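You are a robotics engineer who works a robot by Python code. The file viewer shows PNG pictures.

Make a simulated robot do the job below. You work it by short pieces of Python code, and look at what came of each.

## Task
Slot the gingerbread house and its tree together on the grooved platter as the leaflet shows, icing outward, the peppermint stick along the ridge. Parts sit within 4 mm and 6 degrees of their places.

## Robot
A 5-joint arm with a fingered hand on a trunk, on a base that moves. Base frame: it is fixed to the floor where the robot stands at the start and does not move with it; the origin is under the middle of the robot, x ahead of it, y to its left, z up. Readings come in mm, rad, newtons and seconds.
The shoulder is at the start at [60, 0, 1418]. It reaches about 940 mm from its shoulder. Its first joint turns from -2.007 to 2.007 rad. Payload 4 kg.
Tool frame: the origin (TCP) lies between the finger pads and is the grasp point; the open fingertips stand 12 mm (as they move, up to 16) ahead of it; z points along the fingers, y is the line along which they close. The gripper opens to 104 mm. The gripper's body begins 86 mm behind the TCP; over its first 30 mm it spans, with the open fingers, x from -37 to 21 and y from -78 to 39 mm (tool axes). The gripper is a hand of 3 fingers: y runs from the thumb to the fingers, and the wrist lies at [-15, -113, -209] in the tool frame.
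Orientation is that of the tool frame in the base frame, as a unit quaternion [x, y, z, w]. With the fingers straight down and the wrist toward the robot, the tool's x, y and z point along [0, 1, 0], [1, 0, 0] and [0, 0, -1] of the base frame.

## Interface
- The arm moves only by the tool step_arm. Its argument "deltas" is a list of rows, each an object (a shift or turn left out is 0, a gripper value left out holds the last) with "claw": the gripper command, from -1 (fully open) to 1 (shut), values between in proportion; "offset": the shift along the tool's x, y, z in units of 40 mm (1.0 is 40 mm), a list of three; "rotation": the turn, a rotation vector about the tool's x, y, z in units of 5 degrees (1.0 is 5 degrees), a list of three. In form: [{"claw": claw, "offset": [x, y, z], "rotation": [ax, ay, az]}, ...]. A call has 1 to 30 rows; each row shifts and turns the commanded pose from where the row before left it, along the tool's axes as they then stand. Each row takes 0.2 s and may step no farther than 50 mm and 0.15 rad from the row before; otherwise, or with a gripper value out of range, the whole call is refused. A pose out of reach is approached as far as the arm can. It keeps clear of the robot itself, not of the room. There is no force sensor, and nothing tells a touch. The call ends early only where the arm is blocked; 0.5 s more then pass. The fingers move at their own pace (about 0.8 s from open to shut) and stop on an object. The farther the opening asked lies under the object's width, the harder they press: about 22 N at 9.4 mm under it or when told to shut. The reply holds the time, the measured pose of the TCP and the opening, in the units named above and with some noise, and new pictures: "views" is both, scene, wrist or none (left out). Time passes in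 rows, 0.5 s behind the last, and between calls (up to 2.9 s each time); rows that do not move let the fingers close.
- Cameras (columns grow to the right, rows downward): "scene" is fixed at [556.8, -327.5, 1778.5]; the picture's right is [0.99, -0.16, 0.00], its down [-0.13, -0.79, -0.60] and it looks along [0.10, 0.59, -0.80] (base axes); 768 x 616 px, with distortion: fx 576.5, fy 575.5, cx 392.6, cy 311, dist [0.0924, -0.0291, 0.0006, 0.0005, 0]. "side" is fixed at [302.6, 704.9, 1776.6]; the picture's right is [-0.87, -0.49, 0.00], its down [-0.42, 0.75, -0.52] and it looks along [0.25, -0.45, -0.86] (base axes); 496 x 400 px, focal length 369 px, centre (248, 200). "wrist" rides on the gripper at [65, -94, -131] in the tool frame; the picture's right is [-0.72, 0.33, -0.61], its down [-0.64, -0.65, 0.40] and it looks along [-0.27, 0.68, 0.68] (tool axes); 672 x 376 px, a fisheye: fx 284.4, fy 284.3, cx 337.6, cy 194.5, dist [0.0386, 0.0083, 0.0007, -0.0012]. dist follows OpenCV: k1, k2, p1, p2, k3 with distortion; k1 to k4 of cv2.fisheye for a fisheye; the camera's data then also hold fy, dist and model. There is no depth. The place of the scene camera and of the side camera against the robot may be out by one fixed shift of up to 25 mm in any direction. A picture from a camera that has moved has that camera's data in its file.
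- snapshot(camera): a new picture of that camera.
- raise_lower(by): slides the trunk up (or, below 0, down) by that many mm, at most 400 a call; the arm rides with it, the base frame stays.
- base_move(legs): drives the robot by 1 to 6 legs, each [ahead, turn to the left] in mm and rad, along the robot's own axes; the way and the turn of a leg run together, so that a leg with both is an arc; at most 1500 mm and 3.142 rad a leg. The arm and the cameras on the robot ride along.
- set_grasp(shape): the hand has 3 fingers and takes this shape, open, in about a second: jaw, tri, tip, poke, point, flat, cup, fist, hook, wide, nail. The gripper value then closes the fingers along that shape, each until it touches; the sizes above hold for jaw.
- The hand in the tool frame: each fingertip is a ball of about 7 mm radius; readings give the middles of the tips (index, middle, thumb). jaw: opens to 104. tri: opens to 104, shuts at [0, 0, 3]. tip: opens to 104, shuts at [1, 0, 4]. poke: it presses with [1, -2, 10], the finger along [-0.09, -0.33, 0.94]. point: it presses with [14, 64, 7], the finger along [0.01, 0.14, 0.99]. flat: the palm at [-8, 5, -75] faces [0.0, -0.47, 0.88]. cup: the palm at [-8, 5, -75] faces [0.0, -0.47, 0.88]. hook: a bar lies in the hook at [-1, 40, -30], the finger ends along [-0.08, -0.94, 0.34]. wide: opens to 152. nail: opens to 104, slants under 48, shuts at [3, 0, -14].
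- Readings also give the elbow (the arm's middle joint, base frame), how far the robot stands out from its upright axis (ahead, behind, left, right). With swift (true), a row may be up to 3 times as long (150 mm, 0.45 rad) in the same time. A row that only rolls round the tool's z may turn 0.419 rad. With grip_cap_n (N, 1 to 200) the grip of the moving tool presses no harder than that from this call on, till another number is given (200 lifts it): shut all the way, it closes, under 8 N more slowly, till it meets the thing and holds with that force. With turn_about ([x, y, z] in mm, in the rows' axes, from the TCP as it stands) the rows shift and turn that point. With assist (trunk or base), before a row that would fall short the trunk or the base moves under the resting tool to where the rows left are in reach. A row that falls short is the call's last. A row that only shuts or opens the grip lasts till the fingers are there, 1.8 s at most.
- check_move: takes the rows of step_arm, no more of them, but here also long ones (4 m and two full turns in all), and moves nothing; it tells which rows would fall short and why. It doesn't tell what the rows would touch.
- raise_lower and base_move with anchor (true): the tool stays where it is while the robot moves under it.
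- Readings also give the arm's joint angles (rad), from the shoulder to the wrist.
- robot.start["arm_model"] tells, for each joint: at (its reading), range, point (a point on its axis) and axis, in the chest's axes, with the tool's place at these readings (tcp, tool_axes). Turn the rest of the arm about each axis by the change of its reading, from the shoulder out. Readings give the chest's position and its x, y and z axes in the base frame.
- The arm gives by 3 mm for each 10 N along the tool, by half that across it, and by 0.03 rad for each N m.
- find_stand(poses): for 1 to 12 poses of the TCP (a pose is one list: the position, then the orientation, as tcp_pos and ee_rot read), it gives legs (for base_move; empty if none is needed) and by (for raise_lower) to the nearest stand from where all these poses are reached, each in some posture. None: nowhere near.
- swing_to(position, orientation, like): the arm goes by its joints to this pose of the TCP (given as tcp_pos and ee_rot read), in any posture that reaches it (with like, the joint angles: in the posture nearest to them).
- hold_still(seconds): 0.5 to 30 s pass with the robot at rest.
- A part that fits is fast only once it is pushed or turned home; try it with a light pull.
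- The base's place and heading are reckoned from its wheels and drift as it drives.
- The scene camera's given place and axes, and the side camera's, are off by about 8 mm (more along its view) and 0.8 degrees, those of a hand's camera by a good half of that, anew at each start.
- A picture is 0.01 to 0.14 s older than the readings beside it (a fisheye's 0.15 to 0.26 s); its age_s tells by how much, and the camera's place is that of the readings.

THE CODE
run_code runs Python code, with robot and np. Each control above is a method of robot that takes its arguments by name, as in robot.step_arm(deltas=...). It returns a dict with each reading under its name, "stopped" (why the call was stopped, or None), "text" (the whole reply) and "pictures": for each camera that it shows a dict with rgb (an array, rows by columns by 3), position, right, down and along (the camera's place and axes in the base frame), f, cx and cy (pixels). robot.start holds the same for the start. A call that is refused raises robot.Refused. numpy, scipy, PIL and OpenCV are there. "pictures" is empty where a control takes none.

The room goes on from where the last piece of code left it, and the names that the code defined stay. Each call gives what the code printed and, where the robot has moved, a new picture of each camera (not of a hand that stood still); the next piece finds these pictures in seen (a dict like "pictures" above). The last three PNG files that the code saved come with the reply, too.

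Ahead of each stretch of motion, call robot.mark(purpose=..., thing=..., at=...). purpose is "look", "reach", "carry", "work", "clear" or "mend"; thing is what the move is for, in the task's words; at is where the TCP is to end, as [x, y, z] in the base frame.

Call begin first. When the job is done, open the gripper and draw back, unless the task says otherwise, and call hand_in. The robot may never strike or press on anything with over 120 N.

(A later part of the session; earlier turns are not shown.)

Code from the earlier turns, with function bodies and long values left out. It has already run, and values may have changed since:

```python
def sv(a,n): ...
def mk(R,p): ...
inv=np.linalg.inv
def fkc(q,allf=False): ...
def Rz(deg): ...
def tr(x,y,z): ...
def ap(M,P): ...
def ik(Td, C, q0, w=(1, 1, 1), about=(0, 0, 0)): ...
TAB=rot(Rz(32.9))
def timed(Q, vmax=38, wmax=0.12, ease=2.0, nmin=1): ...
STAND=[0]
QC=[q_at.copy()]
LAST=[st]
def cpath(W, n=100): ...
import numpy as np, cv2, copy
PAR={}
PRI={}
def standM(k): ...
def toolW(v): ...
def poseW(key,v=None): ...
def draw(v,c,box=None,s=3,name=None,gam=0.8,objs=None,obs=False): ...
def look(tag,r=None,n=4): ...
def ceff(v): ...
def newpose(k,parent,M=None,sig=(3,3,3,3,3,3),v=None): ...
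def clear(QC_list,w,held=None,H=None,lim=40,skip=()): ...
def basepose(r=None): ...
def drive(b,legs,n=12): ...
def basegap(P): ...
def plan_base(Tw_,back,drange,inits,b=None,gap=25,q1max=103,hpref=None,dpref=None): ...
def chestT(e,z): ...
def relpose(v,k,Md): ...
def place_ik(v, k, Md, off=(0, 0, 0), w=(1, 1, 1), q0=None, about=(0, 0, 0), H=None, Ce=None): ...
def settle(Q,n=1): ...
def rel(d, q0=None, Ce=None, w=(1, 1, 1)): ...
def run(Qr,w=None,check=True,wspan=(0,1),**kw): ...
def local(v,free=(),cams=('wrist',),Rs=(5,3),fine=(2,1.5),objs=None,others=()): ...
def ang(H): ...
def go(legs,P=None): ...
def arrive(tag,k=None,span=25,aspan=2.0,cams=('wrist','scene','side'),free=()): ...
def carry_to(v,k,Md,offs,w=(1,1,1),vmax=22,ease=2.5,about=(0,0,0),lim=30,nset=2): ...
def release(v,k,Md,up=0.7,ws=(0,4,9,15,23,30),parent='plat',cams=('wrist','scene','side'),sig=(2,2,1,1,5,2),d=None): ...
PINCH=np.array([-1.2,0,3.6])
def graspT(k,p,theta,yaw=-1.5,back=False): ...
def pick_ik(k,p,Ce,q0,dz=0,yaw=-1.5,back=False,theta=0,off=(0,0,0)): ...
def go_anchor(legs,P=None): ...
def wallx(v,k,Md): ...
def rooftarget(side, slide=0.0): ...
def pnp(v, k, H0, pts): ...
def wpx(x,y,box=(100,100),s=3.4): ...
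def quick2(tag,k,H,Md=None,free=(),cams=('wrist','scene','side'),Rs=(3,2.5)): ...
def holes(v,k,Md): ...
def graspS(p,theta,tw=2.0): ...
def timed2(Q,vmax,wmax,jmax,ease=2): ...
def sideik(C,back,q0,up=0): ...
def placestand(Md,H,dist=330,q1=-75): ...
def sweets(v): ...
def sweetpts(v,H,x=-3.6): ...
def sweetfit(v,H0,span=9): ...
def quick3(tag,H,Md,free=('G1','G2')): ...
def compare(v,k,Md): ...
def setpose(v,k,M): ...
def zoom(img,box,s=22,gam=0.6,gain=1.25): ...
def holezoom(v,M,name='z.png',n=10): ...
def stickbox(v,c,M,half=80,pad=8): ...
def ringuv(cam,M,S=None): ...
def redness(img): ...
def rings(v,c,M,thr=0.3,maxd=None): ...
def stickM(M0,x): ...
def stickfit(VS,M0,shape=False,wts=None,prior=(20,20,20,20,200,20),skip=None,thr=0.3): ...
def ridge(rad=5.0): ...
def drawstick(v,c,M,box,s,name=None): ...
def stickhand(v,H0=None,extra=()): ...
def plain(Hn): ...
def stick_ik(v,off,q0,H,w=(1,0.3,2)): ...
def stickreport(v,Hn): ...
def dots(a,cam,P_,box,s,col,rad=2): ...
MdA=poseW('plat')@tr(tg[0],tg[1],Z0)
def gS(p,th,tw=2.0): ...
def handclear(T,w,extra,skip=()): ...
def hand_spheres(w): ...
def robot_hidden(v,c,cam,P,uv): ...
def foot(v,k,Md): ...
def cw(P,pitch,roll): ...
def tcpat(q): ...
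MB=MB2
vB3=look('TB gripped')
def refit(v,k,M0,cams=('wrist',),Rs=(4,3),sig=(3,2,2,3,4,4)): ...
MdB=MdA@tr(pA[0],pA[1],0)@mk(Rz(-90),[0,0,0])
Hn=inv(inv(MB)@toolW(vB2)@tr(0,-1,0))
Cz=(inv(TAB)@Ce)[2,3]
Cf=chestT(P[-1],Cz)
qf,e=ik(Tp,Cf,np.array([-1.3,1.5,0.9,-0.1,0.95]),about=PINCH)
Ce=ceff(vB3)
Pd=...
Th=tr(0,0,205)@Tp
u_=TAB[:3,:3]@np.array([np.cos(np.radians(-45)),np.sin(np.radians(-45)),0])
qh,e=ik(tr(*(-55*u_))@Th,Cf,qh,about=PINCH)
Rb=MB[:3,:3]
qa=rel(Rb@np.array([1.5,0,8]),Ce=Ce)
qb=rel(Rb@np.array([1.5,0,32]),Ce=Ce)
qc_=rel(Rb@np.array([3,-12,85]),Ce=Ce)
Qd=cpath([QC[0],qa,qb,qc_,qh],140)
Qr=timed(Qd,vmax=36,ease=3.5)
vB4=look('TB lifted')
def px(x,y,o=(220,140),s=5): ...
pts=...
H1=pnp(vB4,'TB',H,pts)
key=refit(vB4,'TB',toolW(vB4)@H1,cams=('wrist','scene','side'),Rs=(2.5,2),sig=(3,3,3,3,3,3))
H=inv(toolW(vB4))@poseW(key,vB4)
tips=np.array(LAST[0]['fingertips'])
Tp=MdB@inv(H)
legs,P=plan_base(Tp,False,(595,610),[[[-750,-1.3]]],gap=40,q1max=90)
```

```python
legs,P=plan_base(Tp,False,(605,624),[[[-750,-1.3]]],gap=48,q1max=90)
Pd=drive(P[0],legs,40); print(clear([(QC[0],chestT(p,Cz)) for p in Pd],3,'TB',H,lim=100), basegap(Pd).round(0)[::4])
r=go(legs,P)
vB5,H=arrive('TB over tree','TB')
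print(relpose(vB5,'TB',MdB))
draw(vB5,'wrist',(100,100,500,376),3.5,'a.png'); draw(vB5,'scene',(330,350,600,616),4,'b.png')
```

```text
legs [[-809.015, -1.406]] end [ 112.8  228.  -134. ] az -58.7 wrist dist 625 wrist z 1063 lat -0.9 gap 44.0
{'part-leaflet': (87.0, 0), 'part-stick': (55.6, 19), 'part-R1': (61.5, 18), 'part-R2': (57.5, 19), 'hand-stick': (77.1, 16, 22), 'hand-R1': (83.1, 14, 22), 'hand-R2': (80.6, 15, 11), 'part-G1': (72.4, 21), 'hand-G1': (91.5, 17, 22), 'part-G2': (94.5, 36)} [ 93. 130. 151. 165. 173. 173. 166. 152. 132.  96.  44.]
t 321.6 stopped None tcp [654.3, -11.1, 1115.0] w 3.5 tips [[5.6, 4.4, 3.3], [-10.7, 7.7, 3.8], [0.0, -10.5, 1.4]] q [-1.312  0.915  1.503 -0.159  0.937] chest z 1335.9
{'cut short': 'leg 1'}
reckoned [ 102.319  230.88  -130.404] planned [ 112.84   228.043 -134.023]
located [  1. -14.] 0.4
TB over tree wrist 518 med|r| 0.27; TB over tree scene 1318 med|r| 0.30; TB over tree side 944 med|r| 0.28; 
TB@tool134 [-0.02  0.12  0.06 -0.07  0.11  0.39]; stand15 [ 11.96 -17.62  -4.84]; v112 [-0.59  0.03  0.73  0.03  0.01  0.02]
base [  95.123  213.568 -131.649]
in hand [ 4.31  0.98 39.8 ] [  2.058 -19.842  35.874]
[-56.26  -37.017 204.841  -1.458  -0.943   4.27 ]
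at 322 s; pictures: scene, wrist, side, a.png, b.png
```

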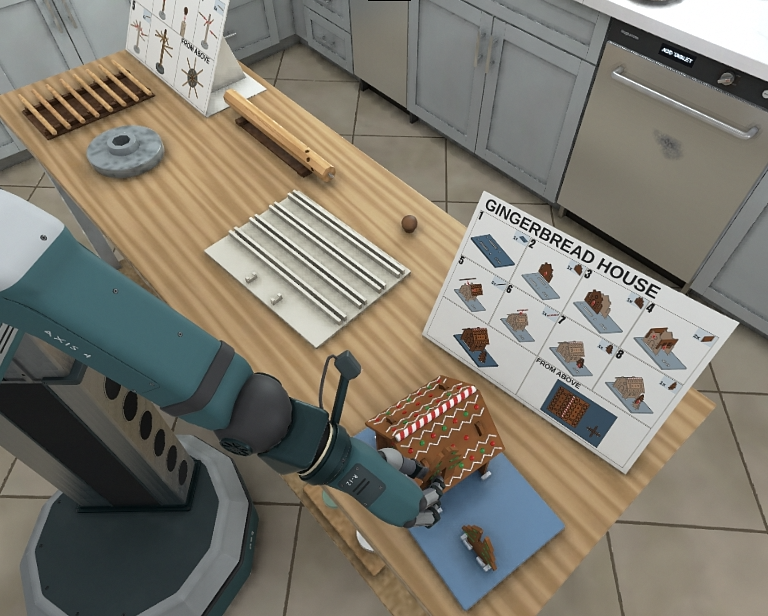

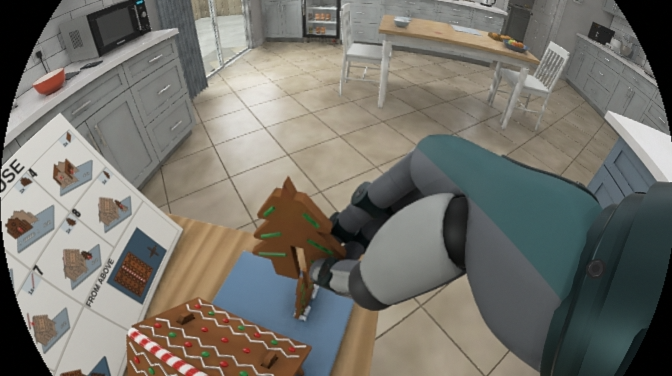

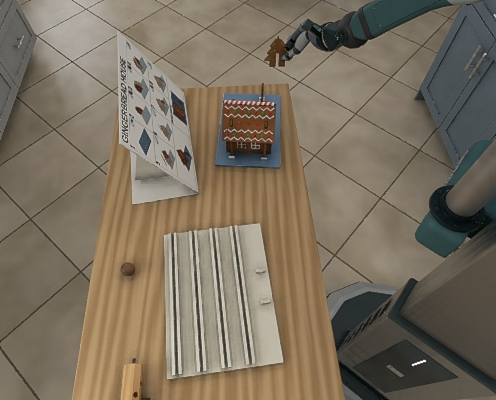

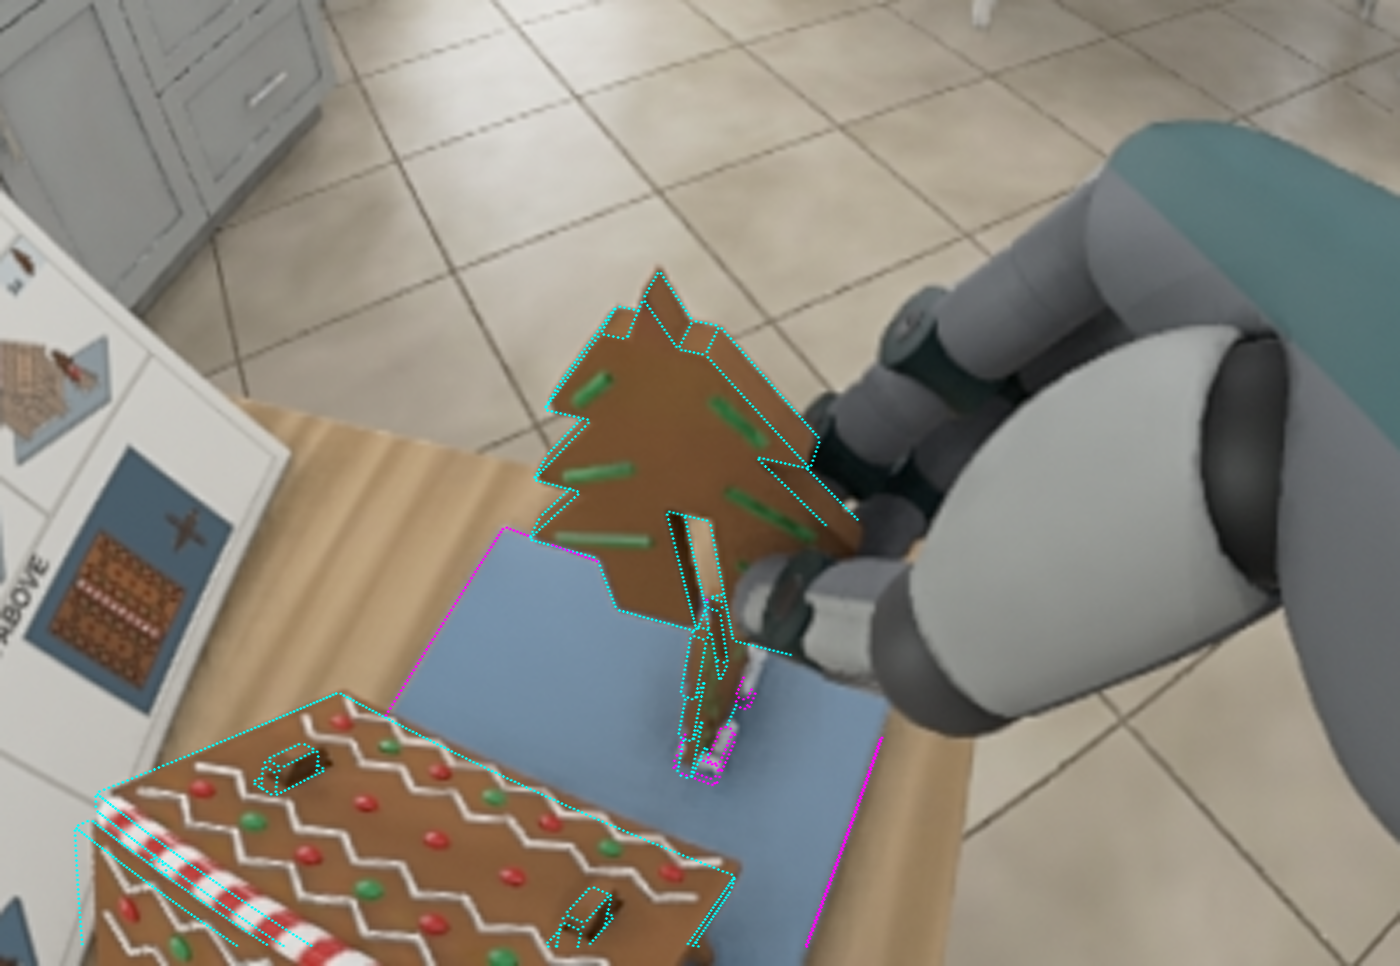

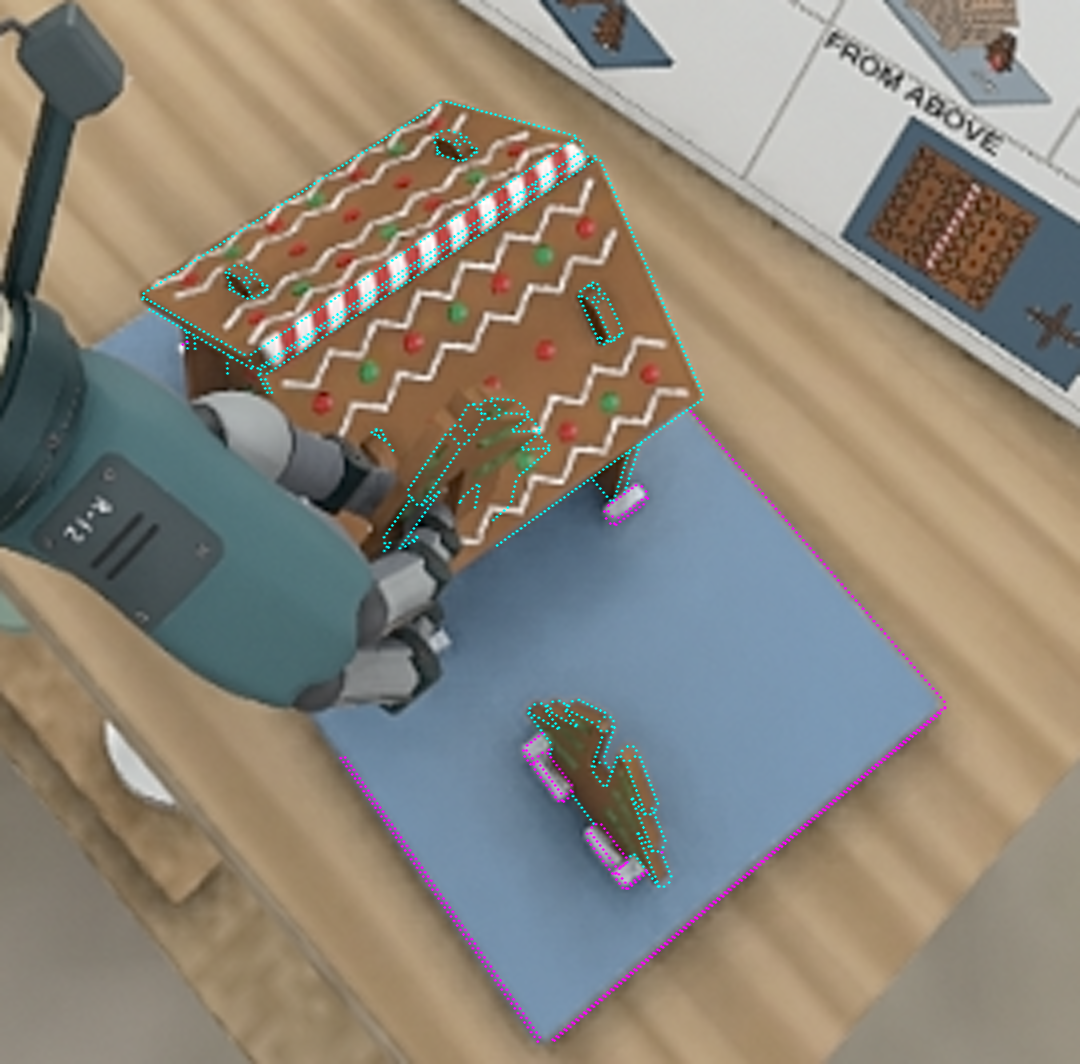

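```python
n_='stand%d'%STAND[0]; print(PAR[n_],PRI[n_])
for it in range(2): local(vB5,free=[n_],cams=('wrist','scene','side'),Rs=(7,5,3))
print(basepose(),relpose(vB5,'TB',MdB))
draw(vB5,'wrist',(100,100,500,376),3.5,'a.png'); a=draw(vB5,'scene',(390,420,520,590),6,None); b=draw(vB5,'side',(240,20,310,110),11.3333,None); sv(np.hstack([a,b[:a.shape[0]]]) if b.shape[0]>=a.shape[0] else np.hstack([a[:b.shape[0]],b]),'b.png')
```

```text
[ 11.963 -17.616  -4.841] (array([13.788,  2.495, -5.405]), array([25., 25.,  2.]))
TB over tree wrist 522 med|r| 0.28; TB over tree scene 1308 med|r| 0.30; TB over tree side 943 med|r| 0.28; 
stand15 [14.58 -6.84 -5.55]; v112 [-0.57  0.02  0.72  0.04  0.07  0.03]
TB over tree wrist 560 med|r| 0.27; TB over tree scene 1323 med|r| 0.30; TB over tree side 943 med|r| 0.28; 
stand15 [14.78 -0.22 -5.9 ]; v112 [ 0.78 -0.02 -0.99 -0.03  0.06 -0.02]
[ 106.937  226.646 -132.713] [-61.678 -37.61  207.055  -1.418  -0.998   3.201]
at 322 s; pictures: a.png, b.png
```

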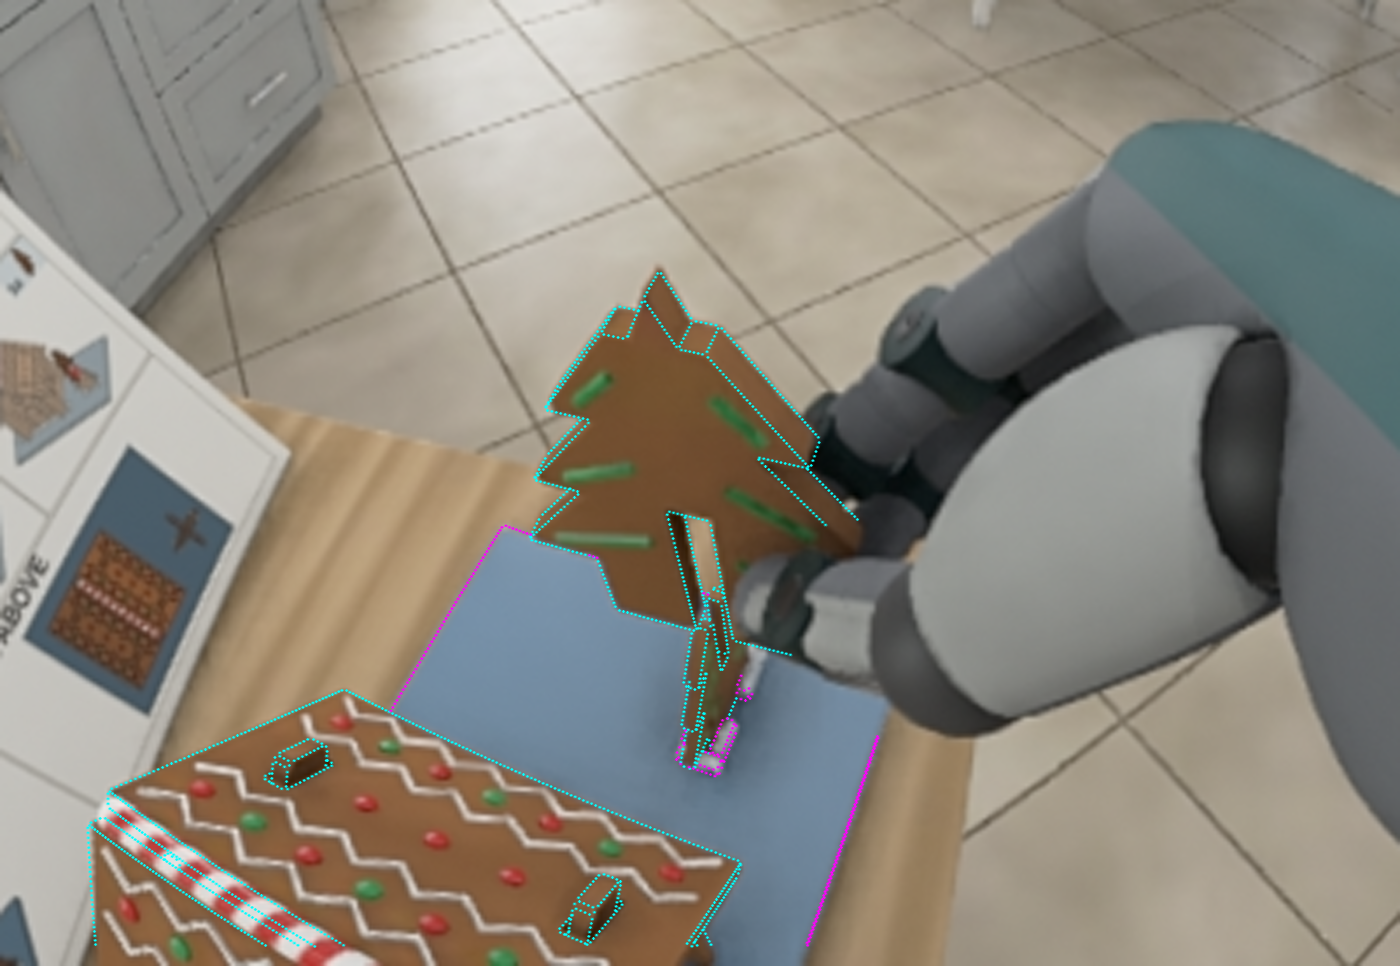

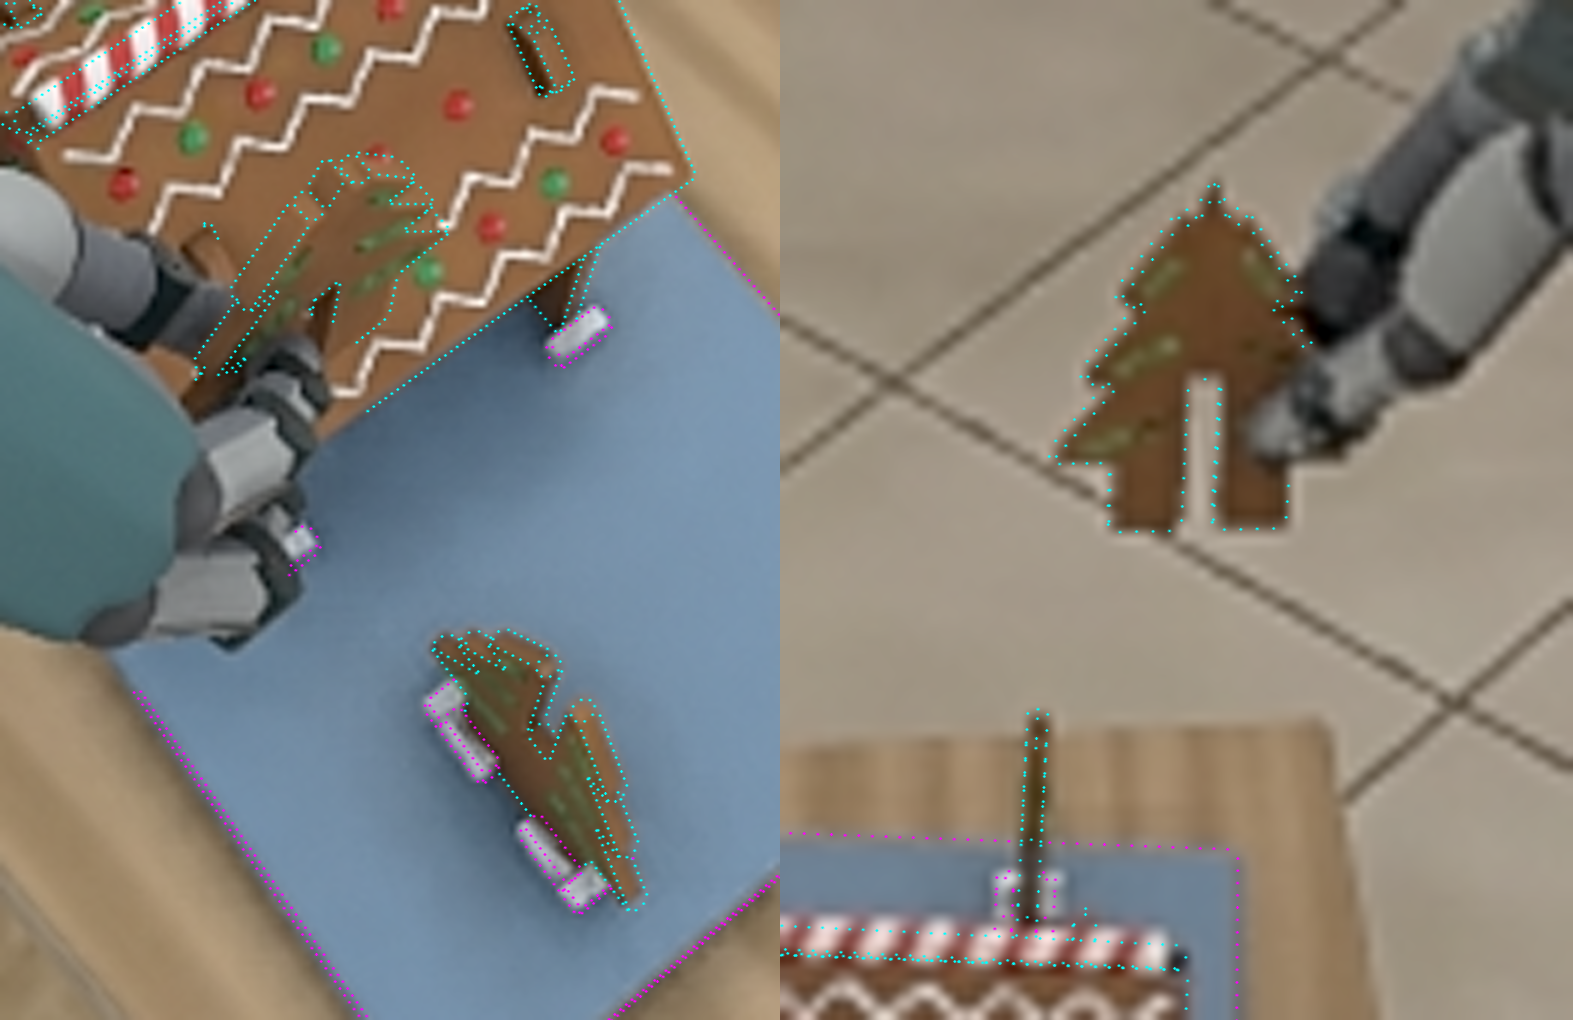

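```python
Ce=ceff(vB5)
qe,e=place_ik(vB5,'TB',MdB,(0,0,0),(1,1,0.5)); print('final',np.degrees(qe).round(1),e.round(2),clear([(qe,Ce)],3,'TB',H,lim=45), clear([(qe,Ce)],21,lim=45,skip=('TB',)))
Qr=carry_to(vB5,'TB',MdB,[(-8,-5,135),(0,0,99)],w=(1,1,0.5),vmax=28,ease=2.5,lim=45); print(len(Qr))
r=run(Qr)
vB6,H=quick2('TB above TA','TB',H,MdB,free=('TA',),Rs=(4,3))
def pics(v,name='a.png',wb=(230,150,400,376),sb=(430,490,520,590),db=(240,50,290,110)):
    a=draw(v,'wrist',wb,1000/(wb[3]-wb[1]),None); b=draw(v,'scene',sb,500/(sb[3]-sb[1]),None); c=draw(v,'side',db,500/(db[3]-db[1]),None)
    w=max(b.shape[1],c.shape[1]); R=np.zeros((a.shape[0],w,3),np.uint8); R[:b.shape[0],:b.shape[1]]=b; R[-c.shape[0]:,:c.shape[1]]=c; sv(np.hstack([a,R]),name)
pics(vB6); print('TA',relpose(vB6,'TA',MdA))
```

```text
final [-74.3  94.9  36.8  -2.1  56. ] [ 0.   -0.   -0.    0.14  0.11  0.84] {'hand-table': (27.6, 0, 11), 'part-table': (9.1, 0), 'hand-stick': (40.9, 0, 46), 'hand-R2': (36.0, 0, 29), 'hand-TA': (3.1, 0, 0), 'part-TA': (0.8, 0), 'hand-plat': (17.8, 0, 11), 'part-plat': (1.7, 0)} {'hand-table': (27.2, 0, 11), 'hand-stick': (40.9, 0, 46), 'hand-G2': (44.6, 0, 25), 'hand-R2': (33.2, 0, 29), 'hand-TA': (3.6, 0, 0), 'hand-plat': (18.0, 0, 11)}
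resid [0.144 0.113 0.844] {'part-TA': (12.9, 8), 'hand-TA': (37.7, 8, 11)}
11
t 323.9 stopped None tcp [717.8, -43.2, 1005.3] w 2.9 tips [[5.6, 4.4, 3.3], [-9.4, 6.8, 3.8], [0.4, -11.2, 1.9]] q [-1.299  1.346  0.97  -0.058  0.977] chest z 1335.9
 q err (deg) [-0.11  -0.127  0.058 -0.084 -0.037]
TB above TA wrist 507 med|r| 0.17; TB above TA scene 1263 med|r| 0.29; TB above TA side 937 med|r| 0.27; 
TA@plat136 [ 0.16  0.26 -0.01  0.03  0.1  -0.2 ]; TB@tool135 [-0.73  0.28  0.48  0.55 -0.17  1.15]; v113 [-0.33 -0.35 -0.33 -0.14  0.07 -0.11]
w 2.9 in hand [ 5.31  1.58 39.23] [  2.495 -19.839  35.574] [ 0.315  0.339 98.398  0.538 -0.154  1.938]
TA [-0.566 -0.893 -0.379 -0.505 -0.208 -0.508]
at 324 s; pictures: scene, wrist, side, a.png
```

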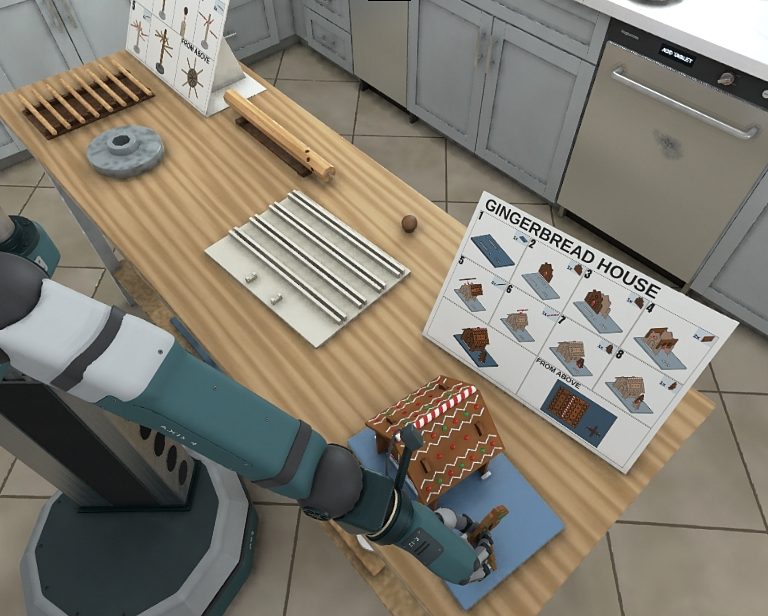

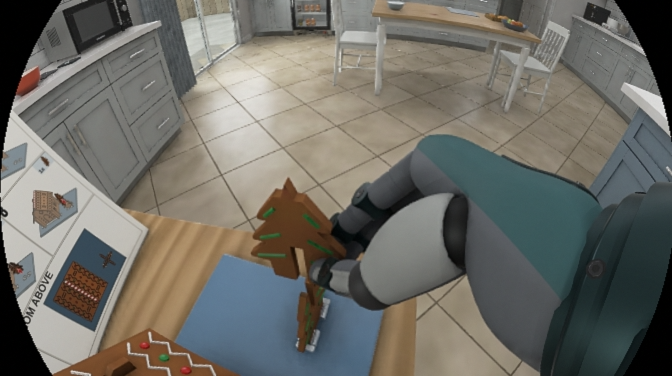

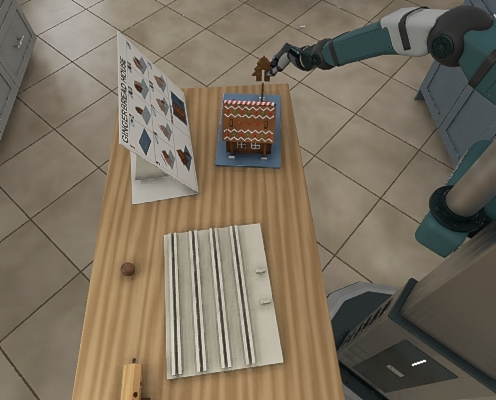

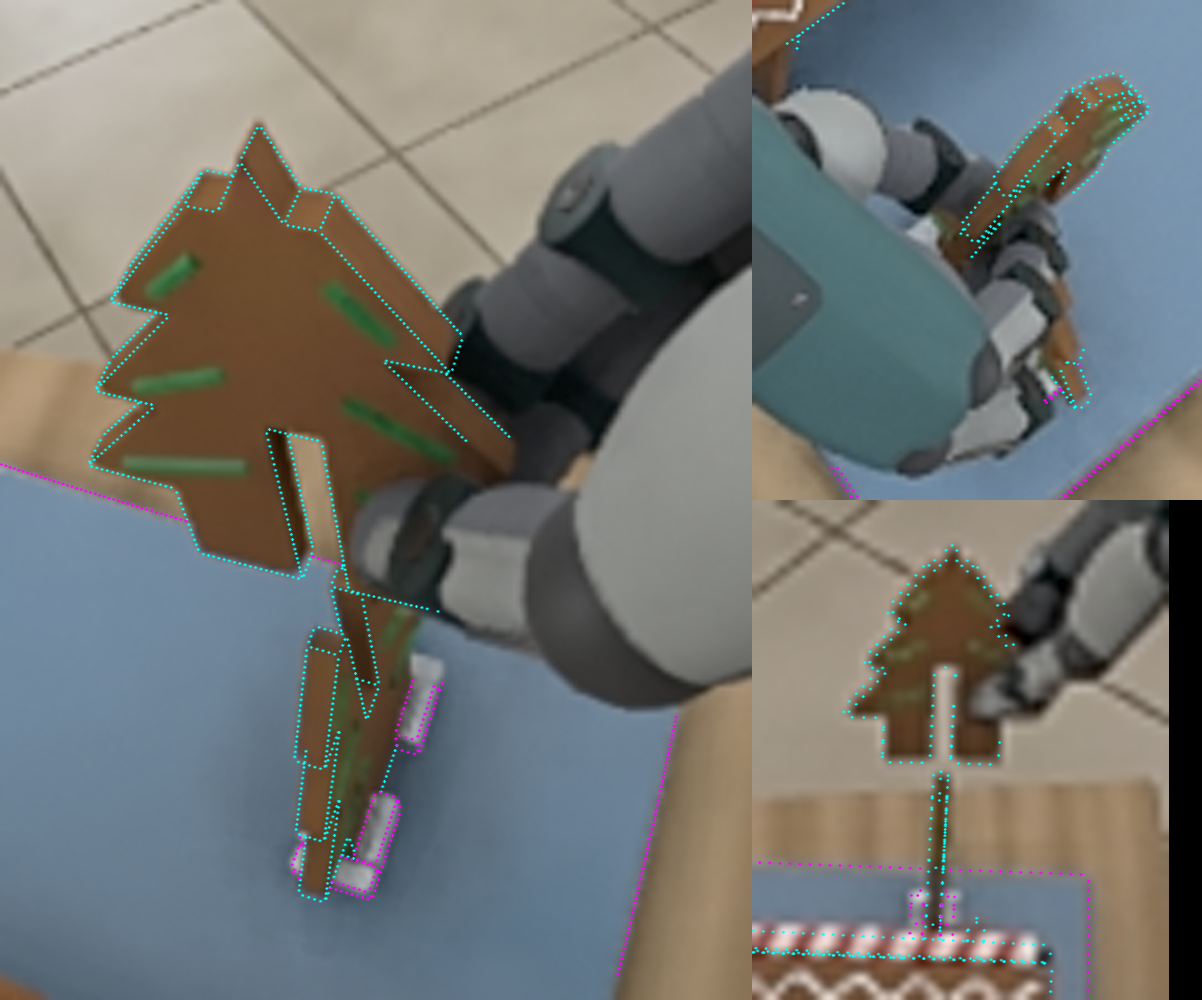

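```python
def updMdB(v):
    M=inv(MdA)@poseW(v['where']['TA'],v); a=ap(M,np.array([0,0,35.])); b=ap(M,np.array([0,0,60.])); return MdA@tr(a[0],b[1],0)@mk(Rz(-90),[0,0,0])
MdB=updMdB(vB6); print((inv(MdA)@MdB)[:3,3],relpose(vB6,'TB',MdB))
Qr=carry_to(vB6,'TB',MdB,[(0,0,90),(0,0,51)],w=(1,1,0.5),vmax=12,ease=2,about=(0,0,20),lim=10)
r=run(Qr)
vB7,H=quick2('TB half in','TB',H,MdB,free=('TA',),Rs=(3,2.5))
pics(vB7); print('TA',relpose(vB7,'TA',MdA))
```

```text
[-0.692 -0.364  0.   ] [ 1.102  0.305 98.398  0.538 -0.154  1.938]
resid [0.324 0.252 1.919] {'part-TA': (1.1, 3), 'hand-TA': (3.9, 6, 0)}
t 325.8 stopped None tcp [717.7, -43.0, 958.2] w 2.9 tips [[5.6, 4.4, 3.3], [-9.4, 6.8, 3.8], [0.4, -11.2, 1.9]] q [-1.3    1.473  0.855 -0.066  0.981] chest z 1336.0
 q err (deg) [-0.119 -0.184  0.325 -0.517  0.093]
TB half in wrist 539 med|r| 0.18; TB half in scene 1333 med|r| 0.30; TB half in side 932 med|r| 0.28; 
TA@plat138 [-0.17 -0.13 -0.05 -0.03  0.16 -0.25]; TB@tool137 [-0.32 -0.46  0.51 -0.2  -0.05 -0.25]; v114 [ 0.27  0.89  0.75 -0.15  0.06 -0.05]
w 2.9 in hand [ 5.15  1.39 39.43] [  2.923 -19.49   34.996] [-0.107  0.707 51.515  0.384  0.114  1.628]
TA [-0.739 -1.023 -0.431 -0.53  -0.048 -0.757]
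at 326 s; pictures: scene, wrist, side, a.png
```

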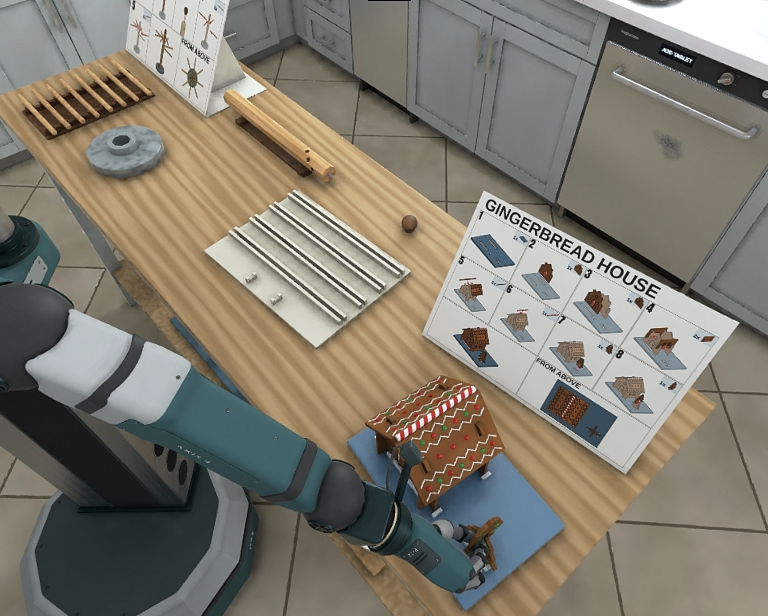

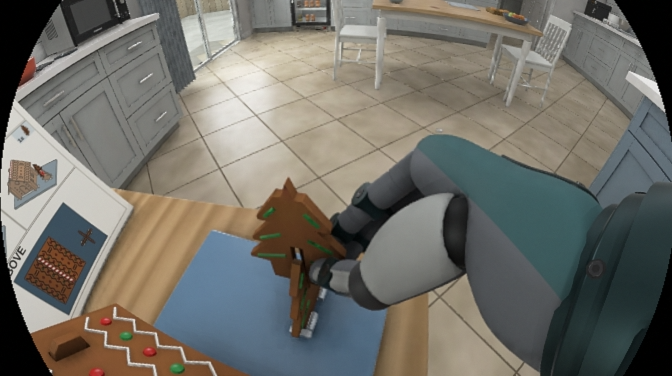

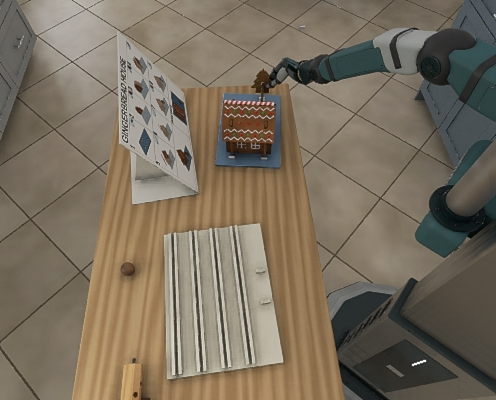

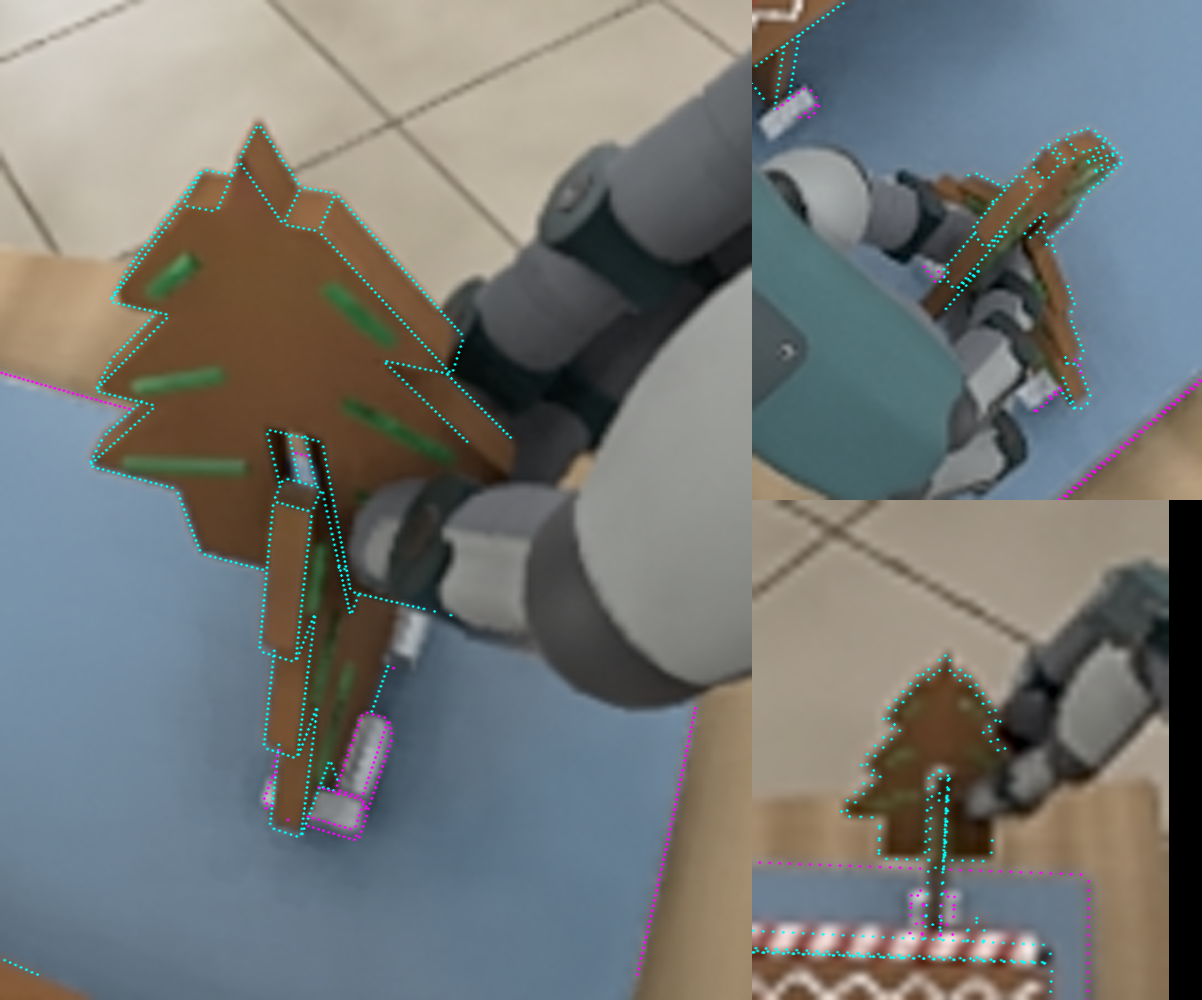

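```python
MdB=updMdB(vB7); print((inv(MdA)@MdB)[:3,3],relpose(vB7,'TB',MdB))
Qr=carry_to(vB7,'TB',MdB,[(0,0,48),(0,0,35)],w=(1,1,0.5),vmax=5,ease=1.5,about=(0,0,10),lim=10)
r=run(Qr)
vB8,H=quick2('TB engaged','TB',H,MdB,free=('TA',),Rs=(3,2.5))
pics(vB8); print('TA',relpose(vB8,'TA',MdA))
```

```text
[-0.766 -0.468  0.   ] [-0.21   0.78  51.515  0.384  0.114  1.628]
resid [0.274 0.212 1.604] {'hand-TA': (2.8, 3, 0), 'part-TA': (0.9, 5)}
t 327.3 stopped None tcp [717.0, -44.3, 941.2] w 2.8 tips [[5.6, 4.4, 3.3], [-9.4, 6.8, 3.8], [0.4, -11.2, 1.9]] q [-1.299  1.518  0.812 -0.068  0.981] chest z 1336.0
 q err (deg) [-0.109 -0.456  0.903 -0.967  0.128]
TB engaged wrist 537 med|r| 0.18; TB engaged scene 1356 med|r| 0.30; TB engaged side 927 med|r| 0.27; 
TA@plat140 [ 0.02 -0.02 -0.01 -0.03 -0.09 -0.14]; TB@tool139 [-0.04 -0.07  0.08 -0.28  0.45 -0.73]; v115 [ 0.19  0.1  -0.14 -0.17  0.03 -0.12]
w 2.8 in hand [ 4.3   1.28 39.73] [  2.939 -19.555  34.84 ] [-0.25  -0.744 35.906  0.076  0.536  0.861]
TA [-0.72  -1.044 -0.44  -0.562 -0.143 -0.893]
at 327 s; pictures: scene, wrist, side, a.png
```

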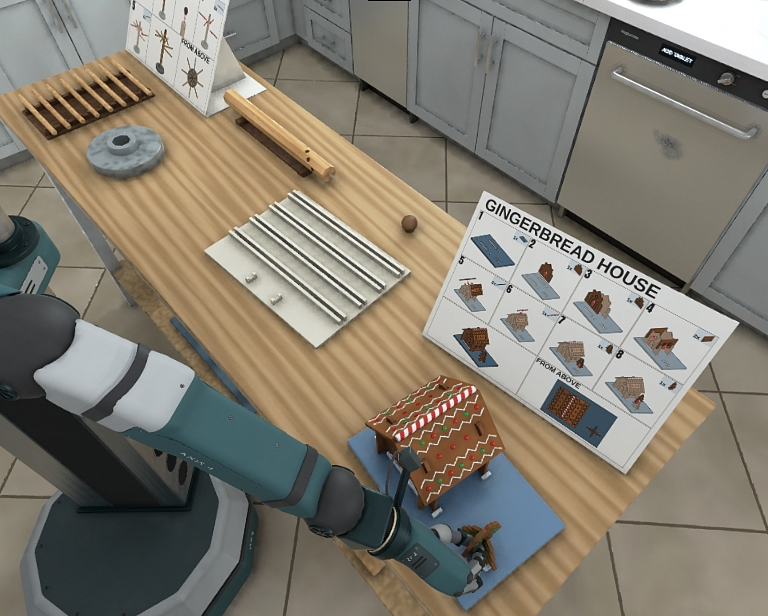

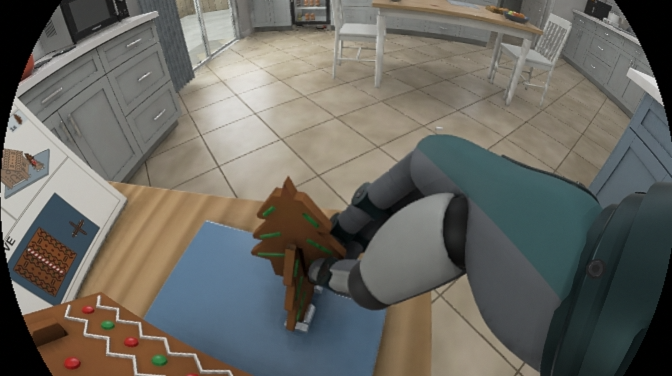

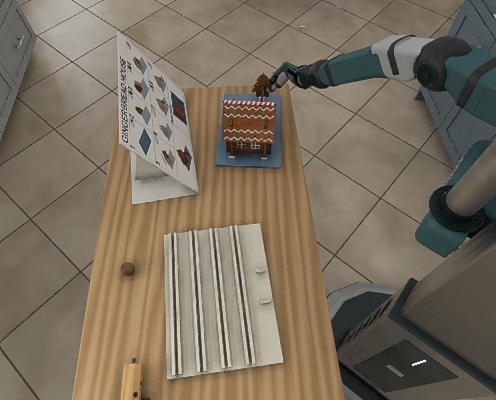

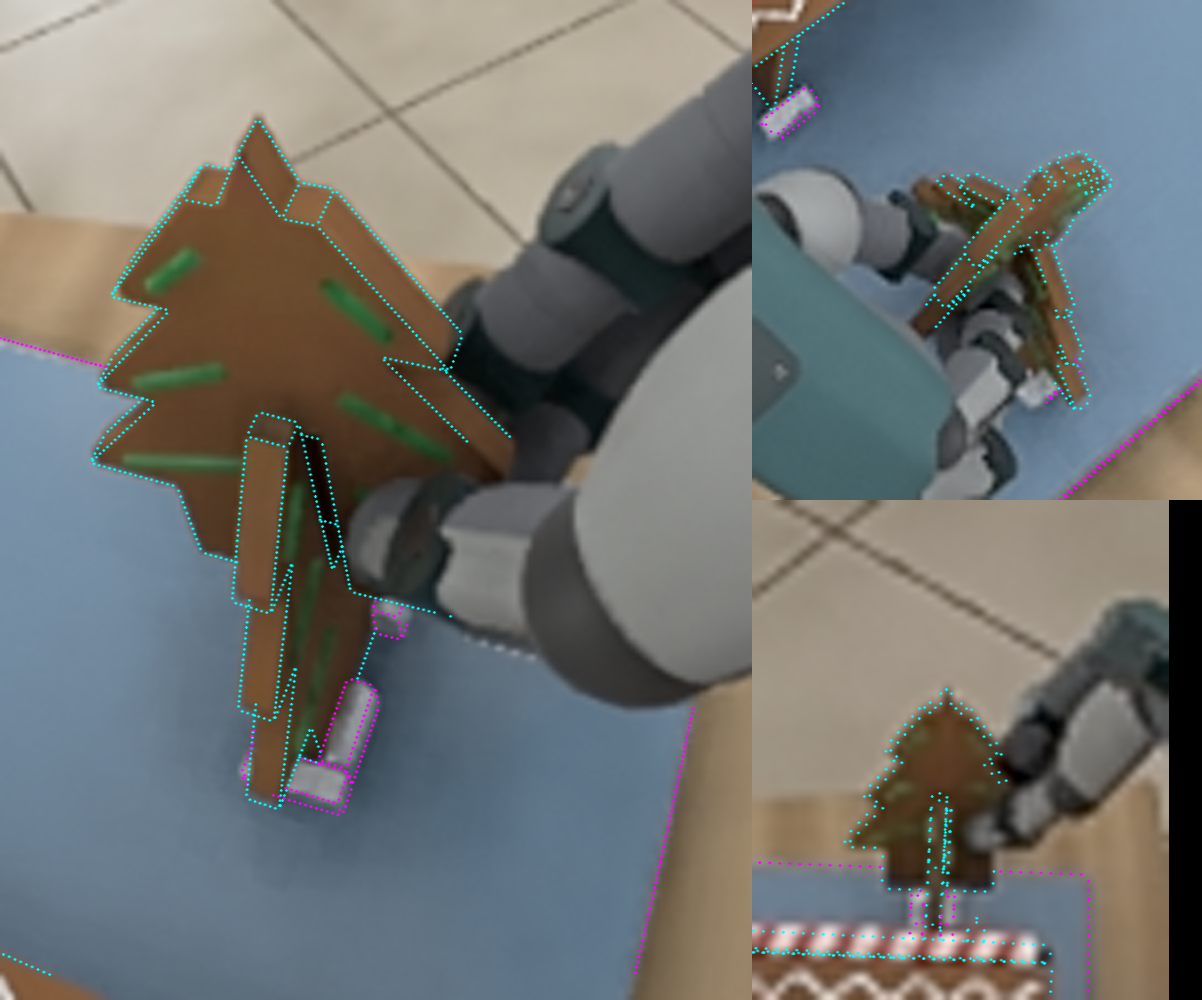

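```python
MdB=updMdB(vB8)
Qr=carry_to(vB8,'TB',MdB,[(0,-0.3,28),(0,-0.2,-1.3)],w=(1,1,0.6),vmax=8,ease=2.5,about=(0,0,35),lim=10)
r=run(Qr)
vB9,H=quick2('TB home','TB',H,MdB,free=('TA',),Rs=(3,2.5)); foot(vB9,'TB',MdB)
pics(vB9); print('TA',relpose(vB9,'TA',MdA))
```

```text
resid [0.227 0.178 0.98 ] {'hand-TA': (3.0, 7, 0), 'part-TA': (0.3, 0), 'part-plat': (0.4, 8), 'part-table': (7.8, 8)}
t 329.4 stopped None tcp [718.0, -41.5, 906.2] w 2.8 tips [[5.6, 4.4, 3.3], [-9.4, 6.8, 3.8], [-0.8, -10.6, 2.5]] q [-1.3    1.649  0.654 -0.042  0.981] chest z 1336.0
 q err (deg) [-0.131 -0.593  0.847 -0.456  0.257]
TB home wrist 579 med|r| 0.17; TB home scene 1359 med|r| 0.30; TB home side 920 med|r| 0.28; 
TA@plat142 [ 0.23  0.13 -0.13  0.03 -0.08  0.24]; TB@tool141 [ 0.13 -0.07  0.13 -0.1  -0.24 -0.1 ]; v116 [-0.26  0.72 -0.78 -0.14  0.06 -0.18]
w 2.8 in hand [ 4.38  1.03 39.83] [  2.987 -19.547  34.666] [-0.344 -0.077 -0.178  0.044  0.166  0.823]
foot corners [[-0.66, 21.72, -0.16], [-0.03, -21.87, -0.2]]
TA [-0.487 -0.915 -0.569 -0.535 -0.222 -0.656]
at 329 s; pictures: scene, wrist, side, a.png
```

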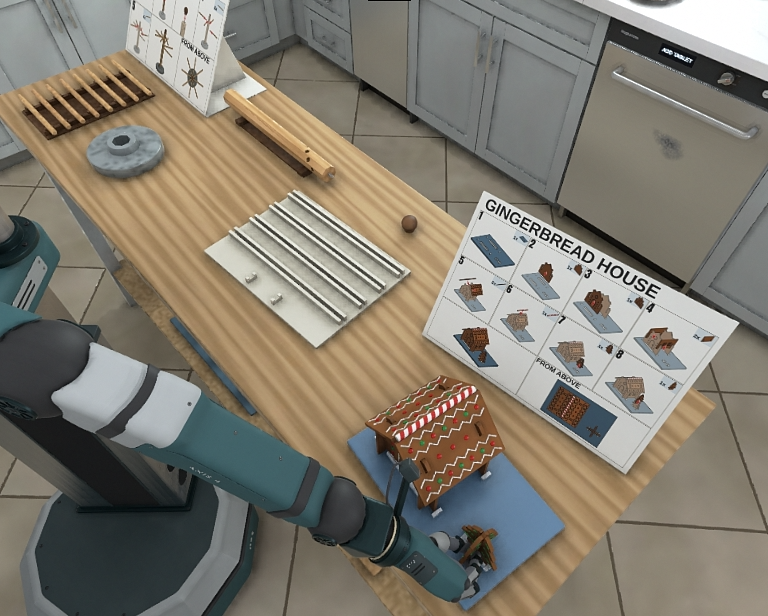

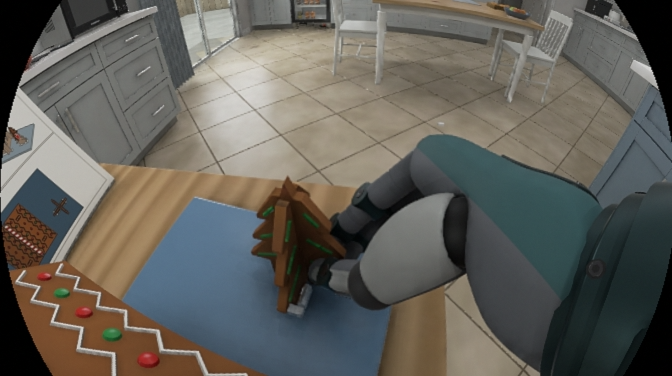

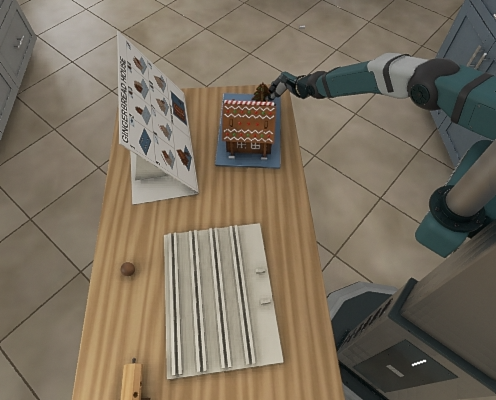

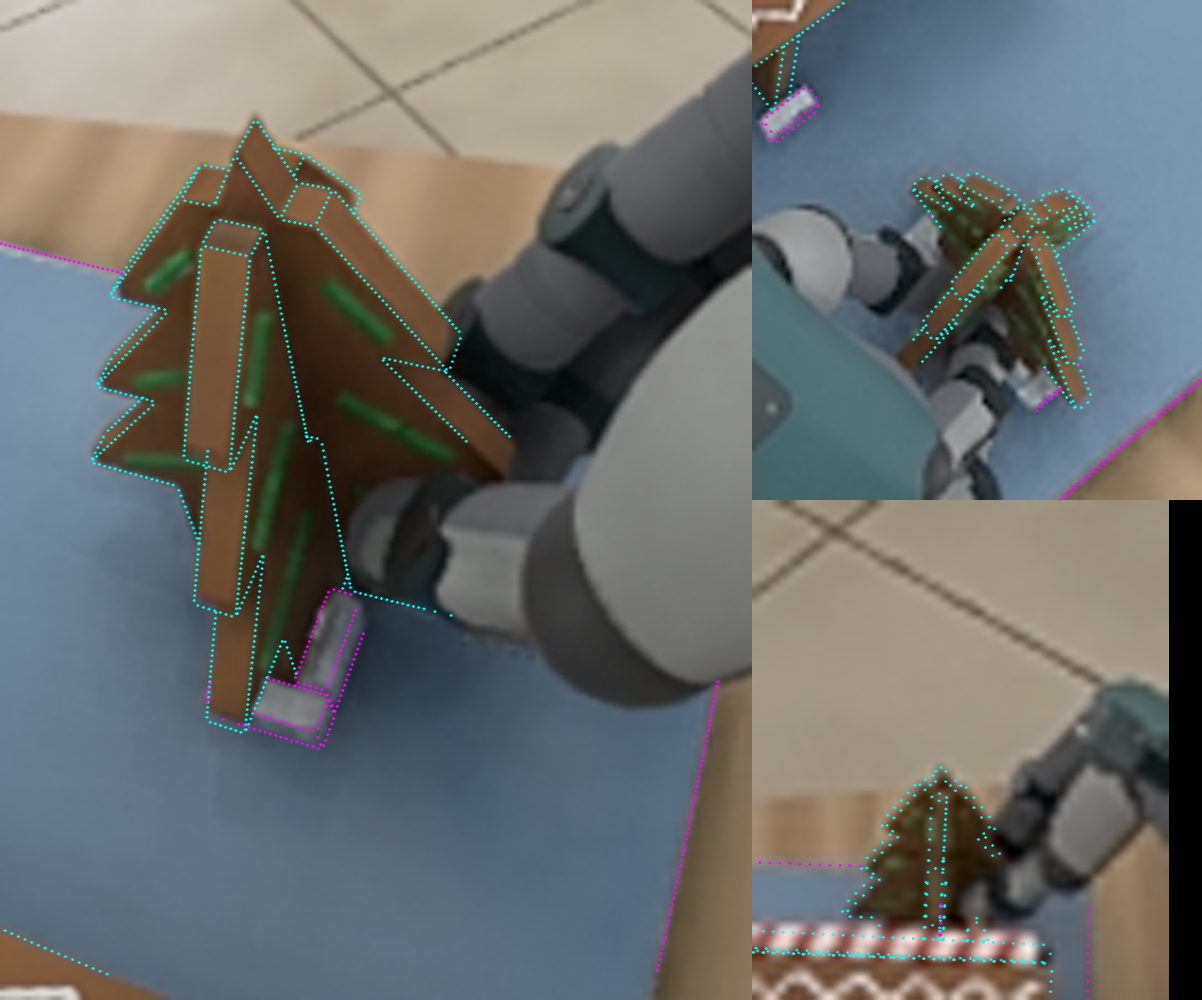

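```python
robot.mark(purpose='clear',thing='tree half with the slot from the bottom',at=[float(x) for x in LAST[0]['tcp_pos']])
vB10=release(vB9,'TB',MdB,d=MdB[:3,:3]@np.array([0,-0.4,0.3]),ws=(3,6,10,15,20),cams=('wrist','scene','side'),sig=(1.5,1.5,0.7,1.5,3,4))
foot(vB10,'TB',MdB); pics(vB10)
```

```text
t 331.2 stopped None tcp [716.6, -42.7, 906.2] w 20.1 tips [[5.5, 16.6, 4.2], [-10.9, 16.8, 4.0], [0.9, -18.2, 3.6]] q [-1.299  1.644  0.665 -0.047  0.981] chest z 1336.0
TB released wrist 571 med|r| 0.17; TB released scene 1363 med|r| 0.30; TB released side 913 med|r| 0.27; 
TB@plat143 [-0.31 -0.47  0.04 -0.06 -0.64 -0.  ]; v117 [ 1.46  0.17  0.13 -0.05  0.06 -0.13]
now [-0.646 -0.553 -0.136 -0.014 -0.471  0.819]
foot corners [[-0.96, 21.24, -0.14], [-0.33, -22.35, -0.13]]
at 331 s; pictures: scene, wrist, side, a.png
```

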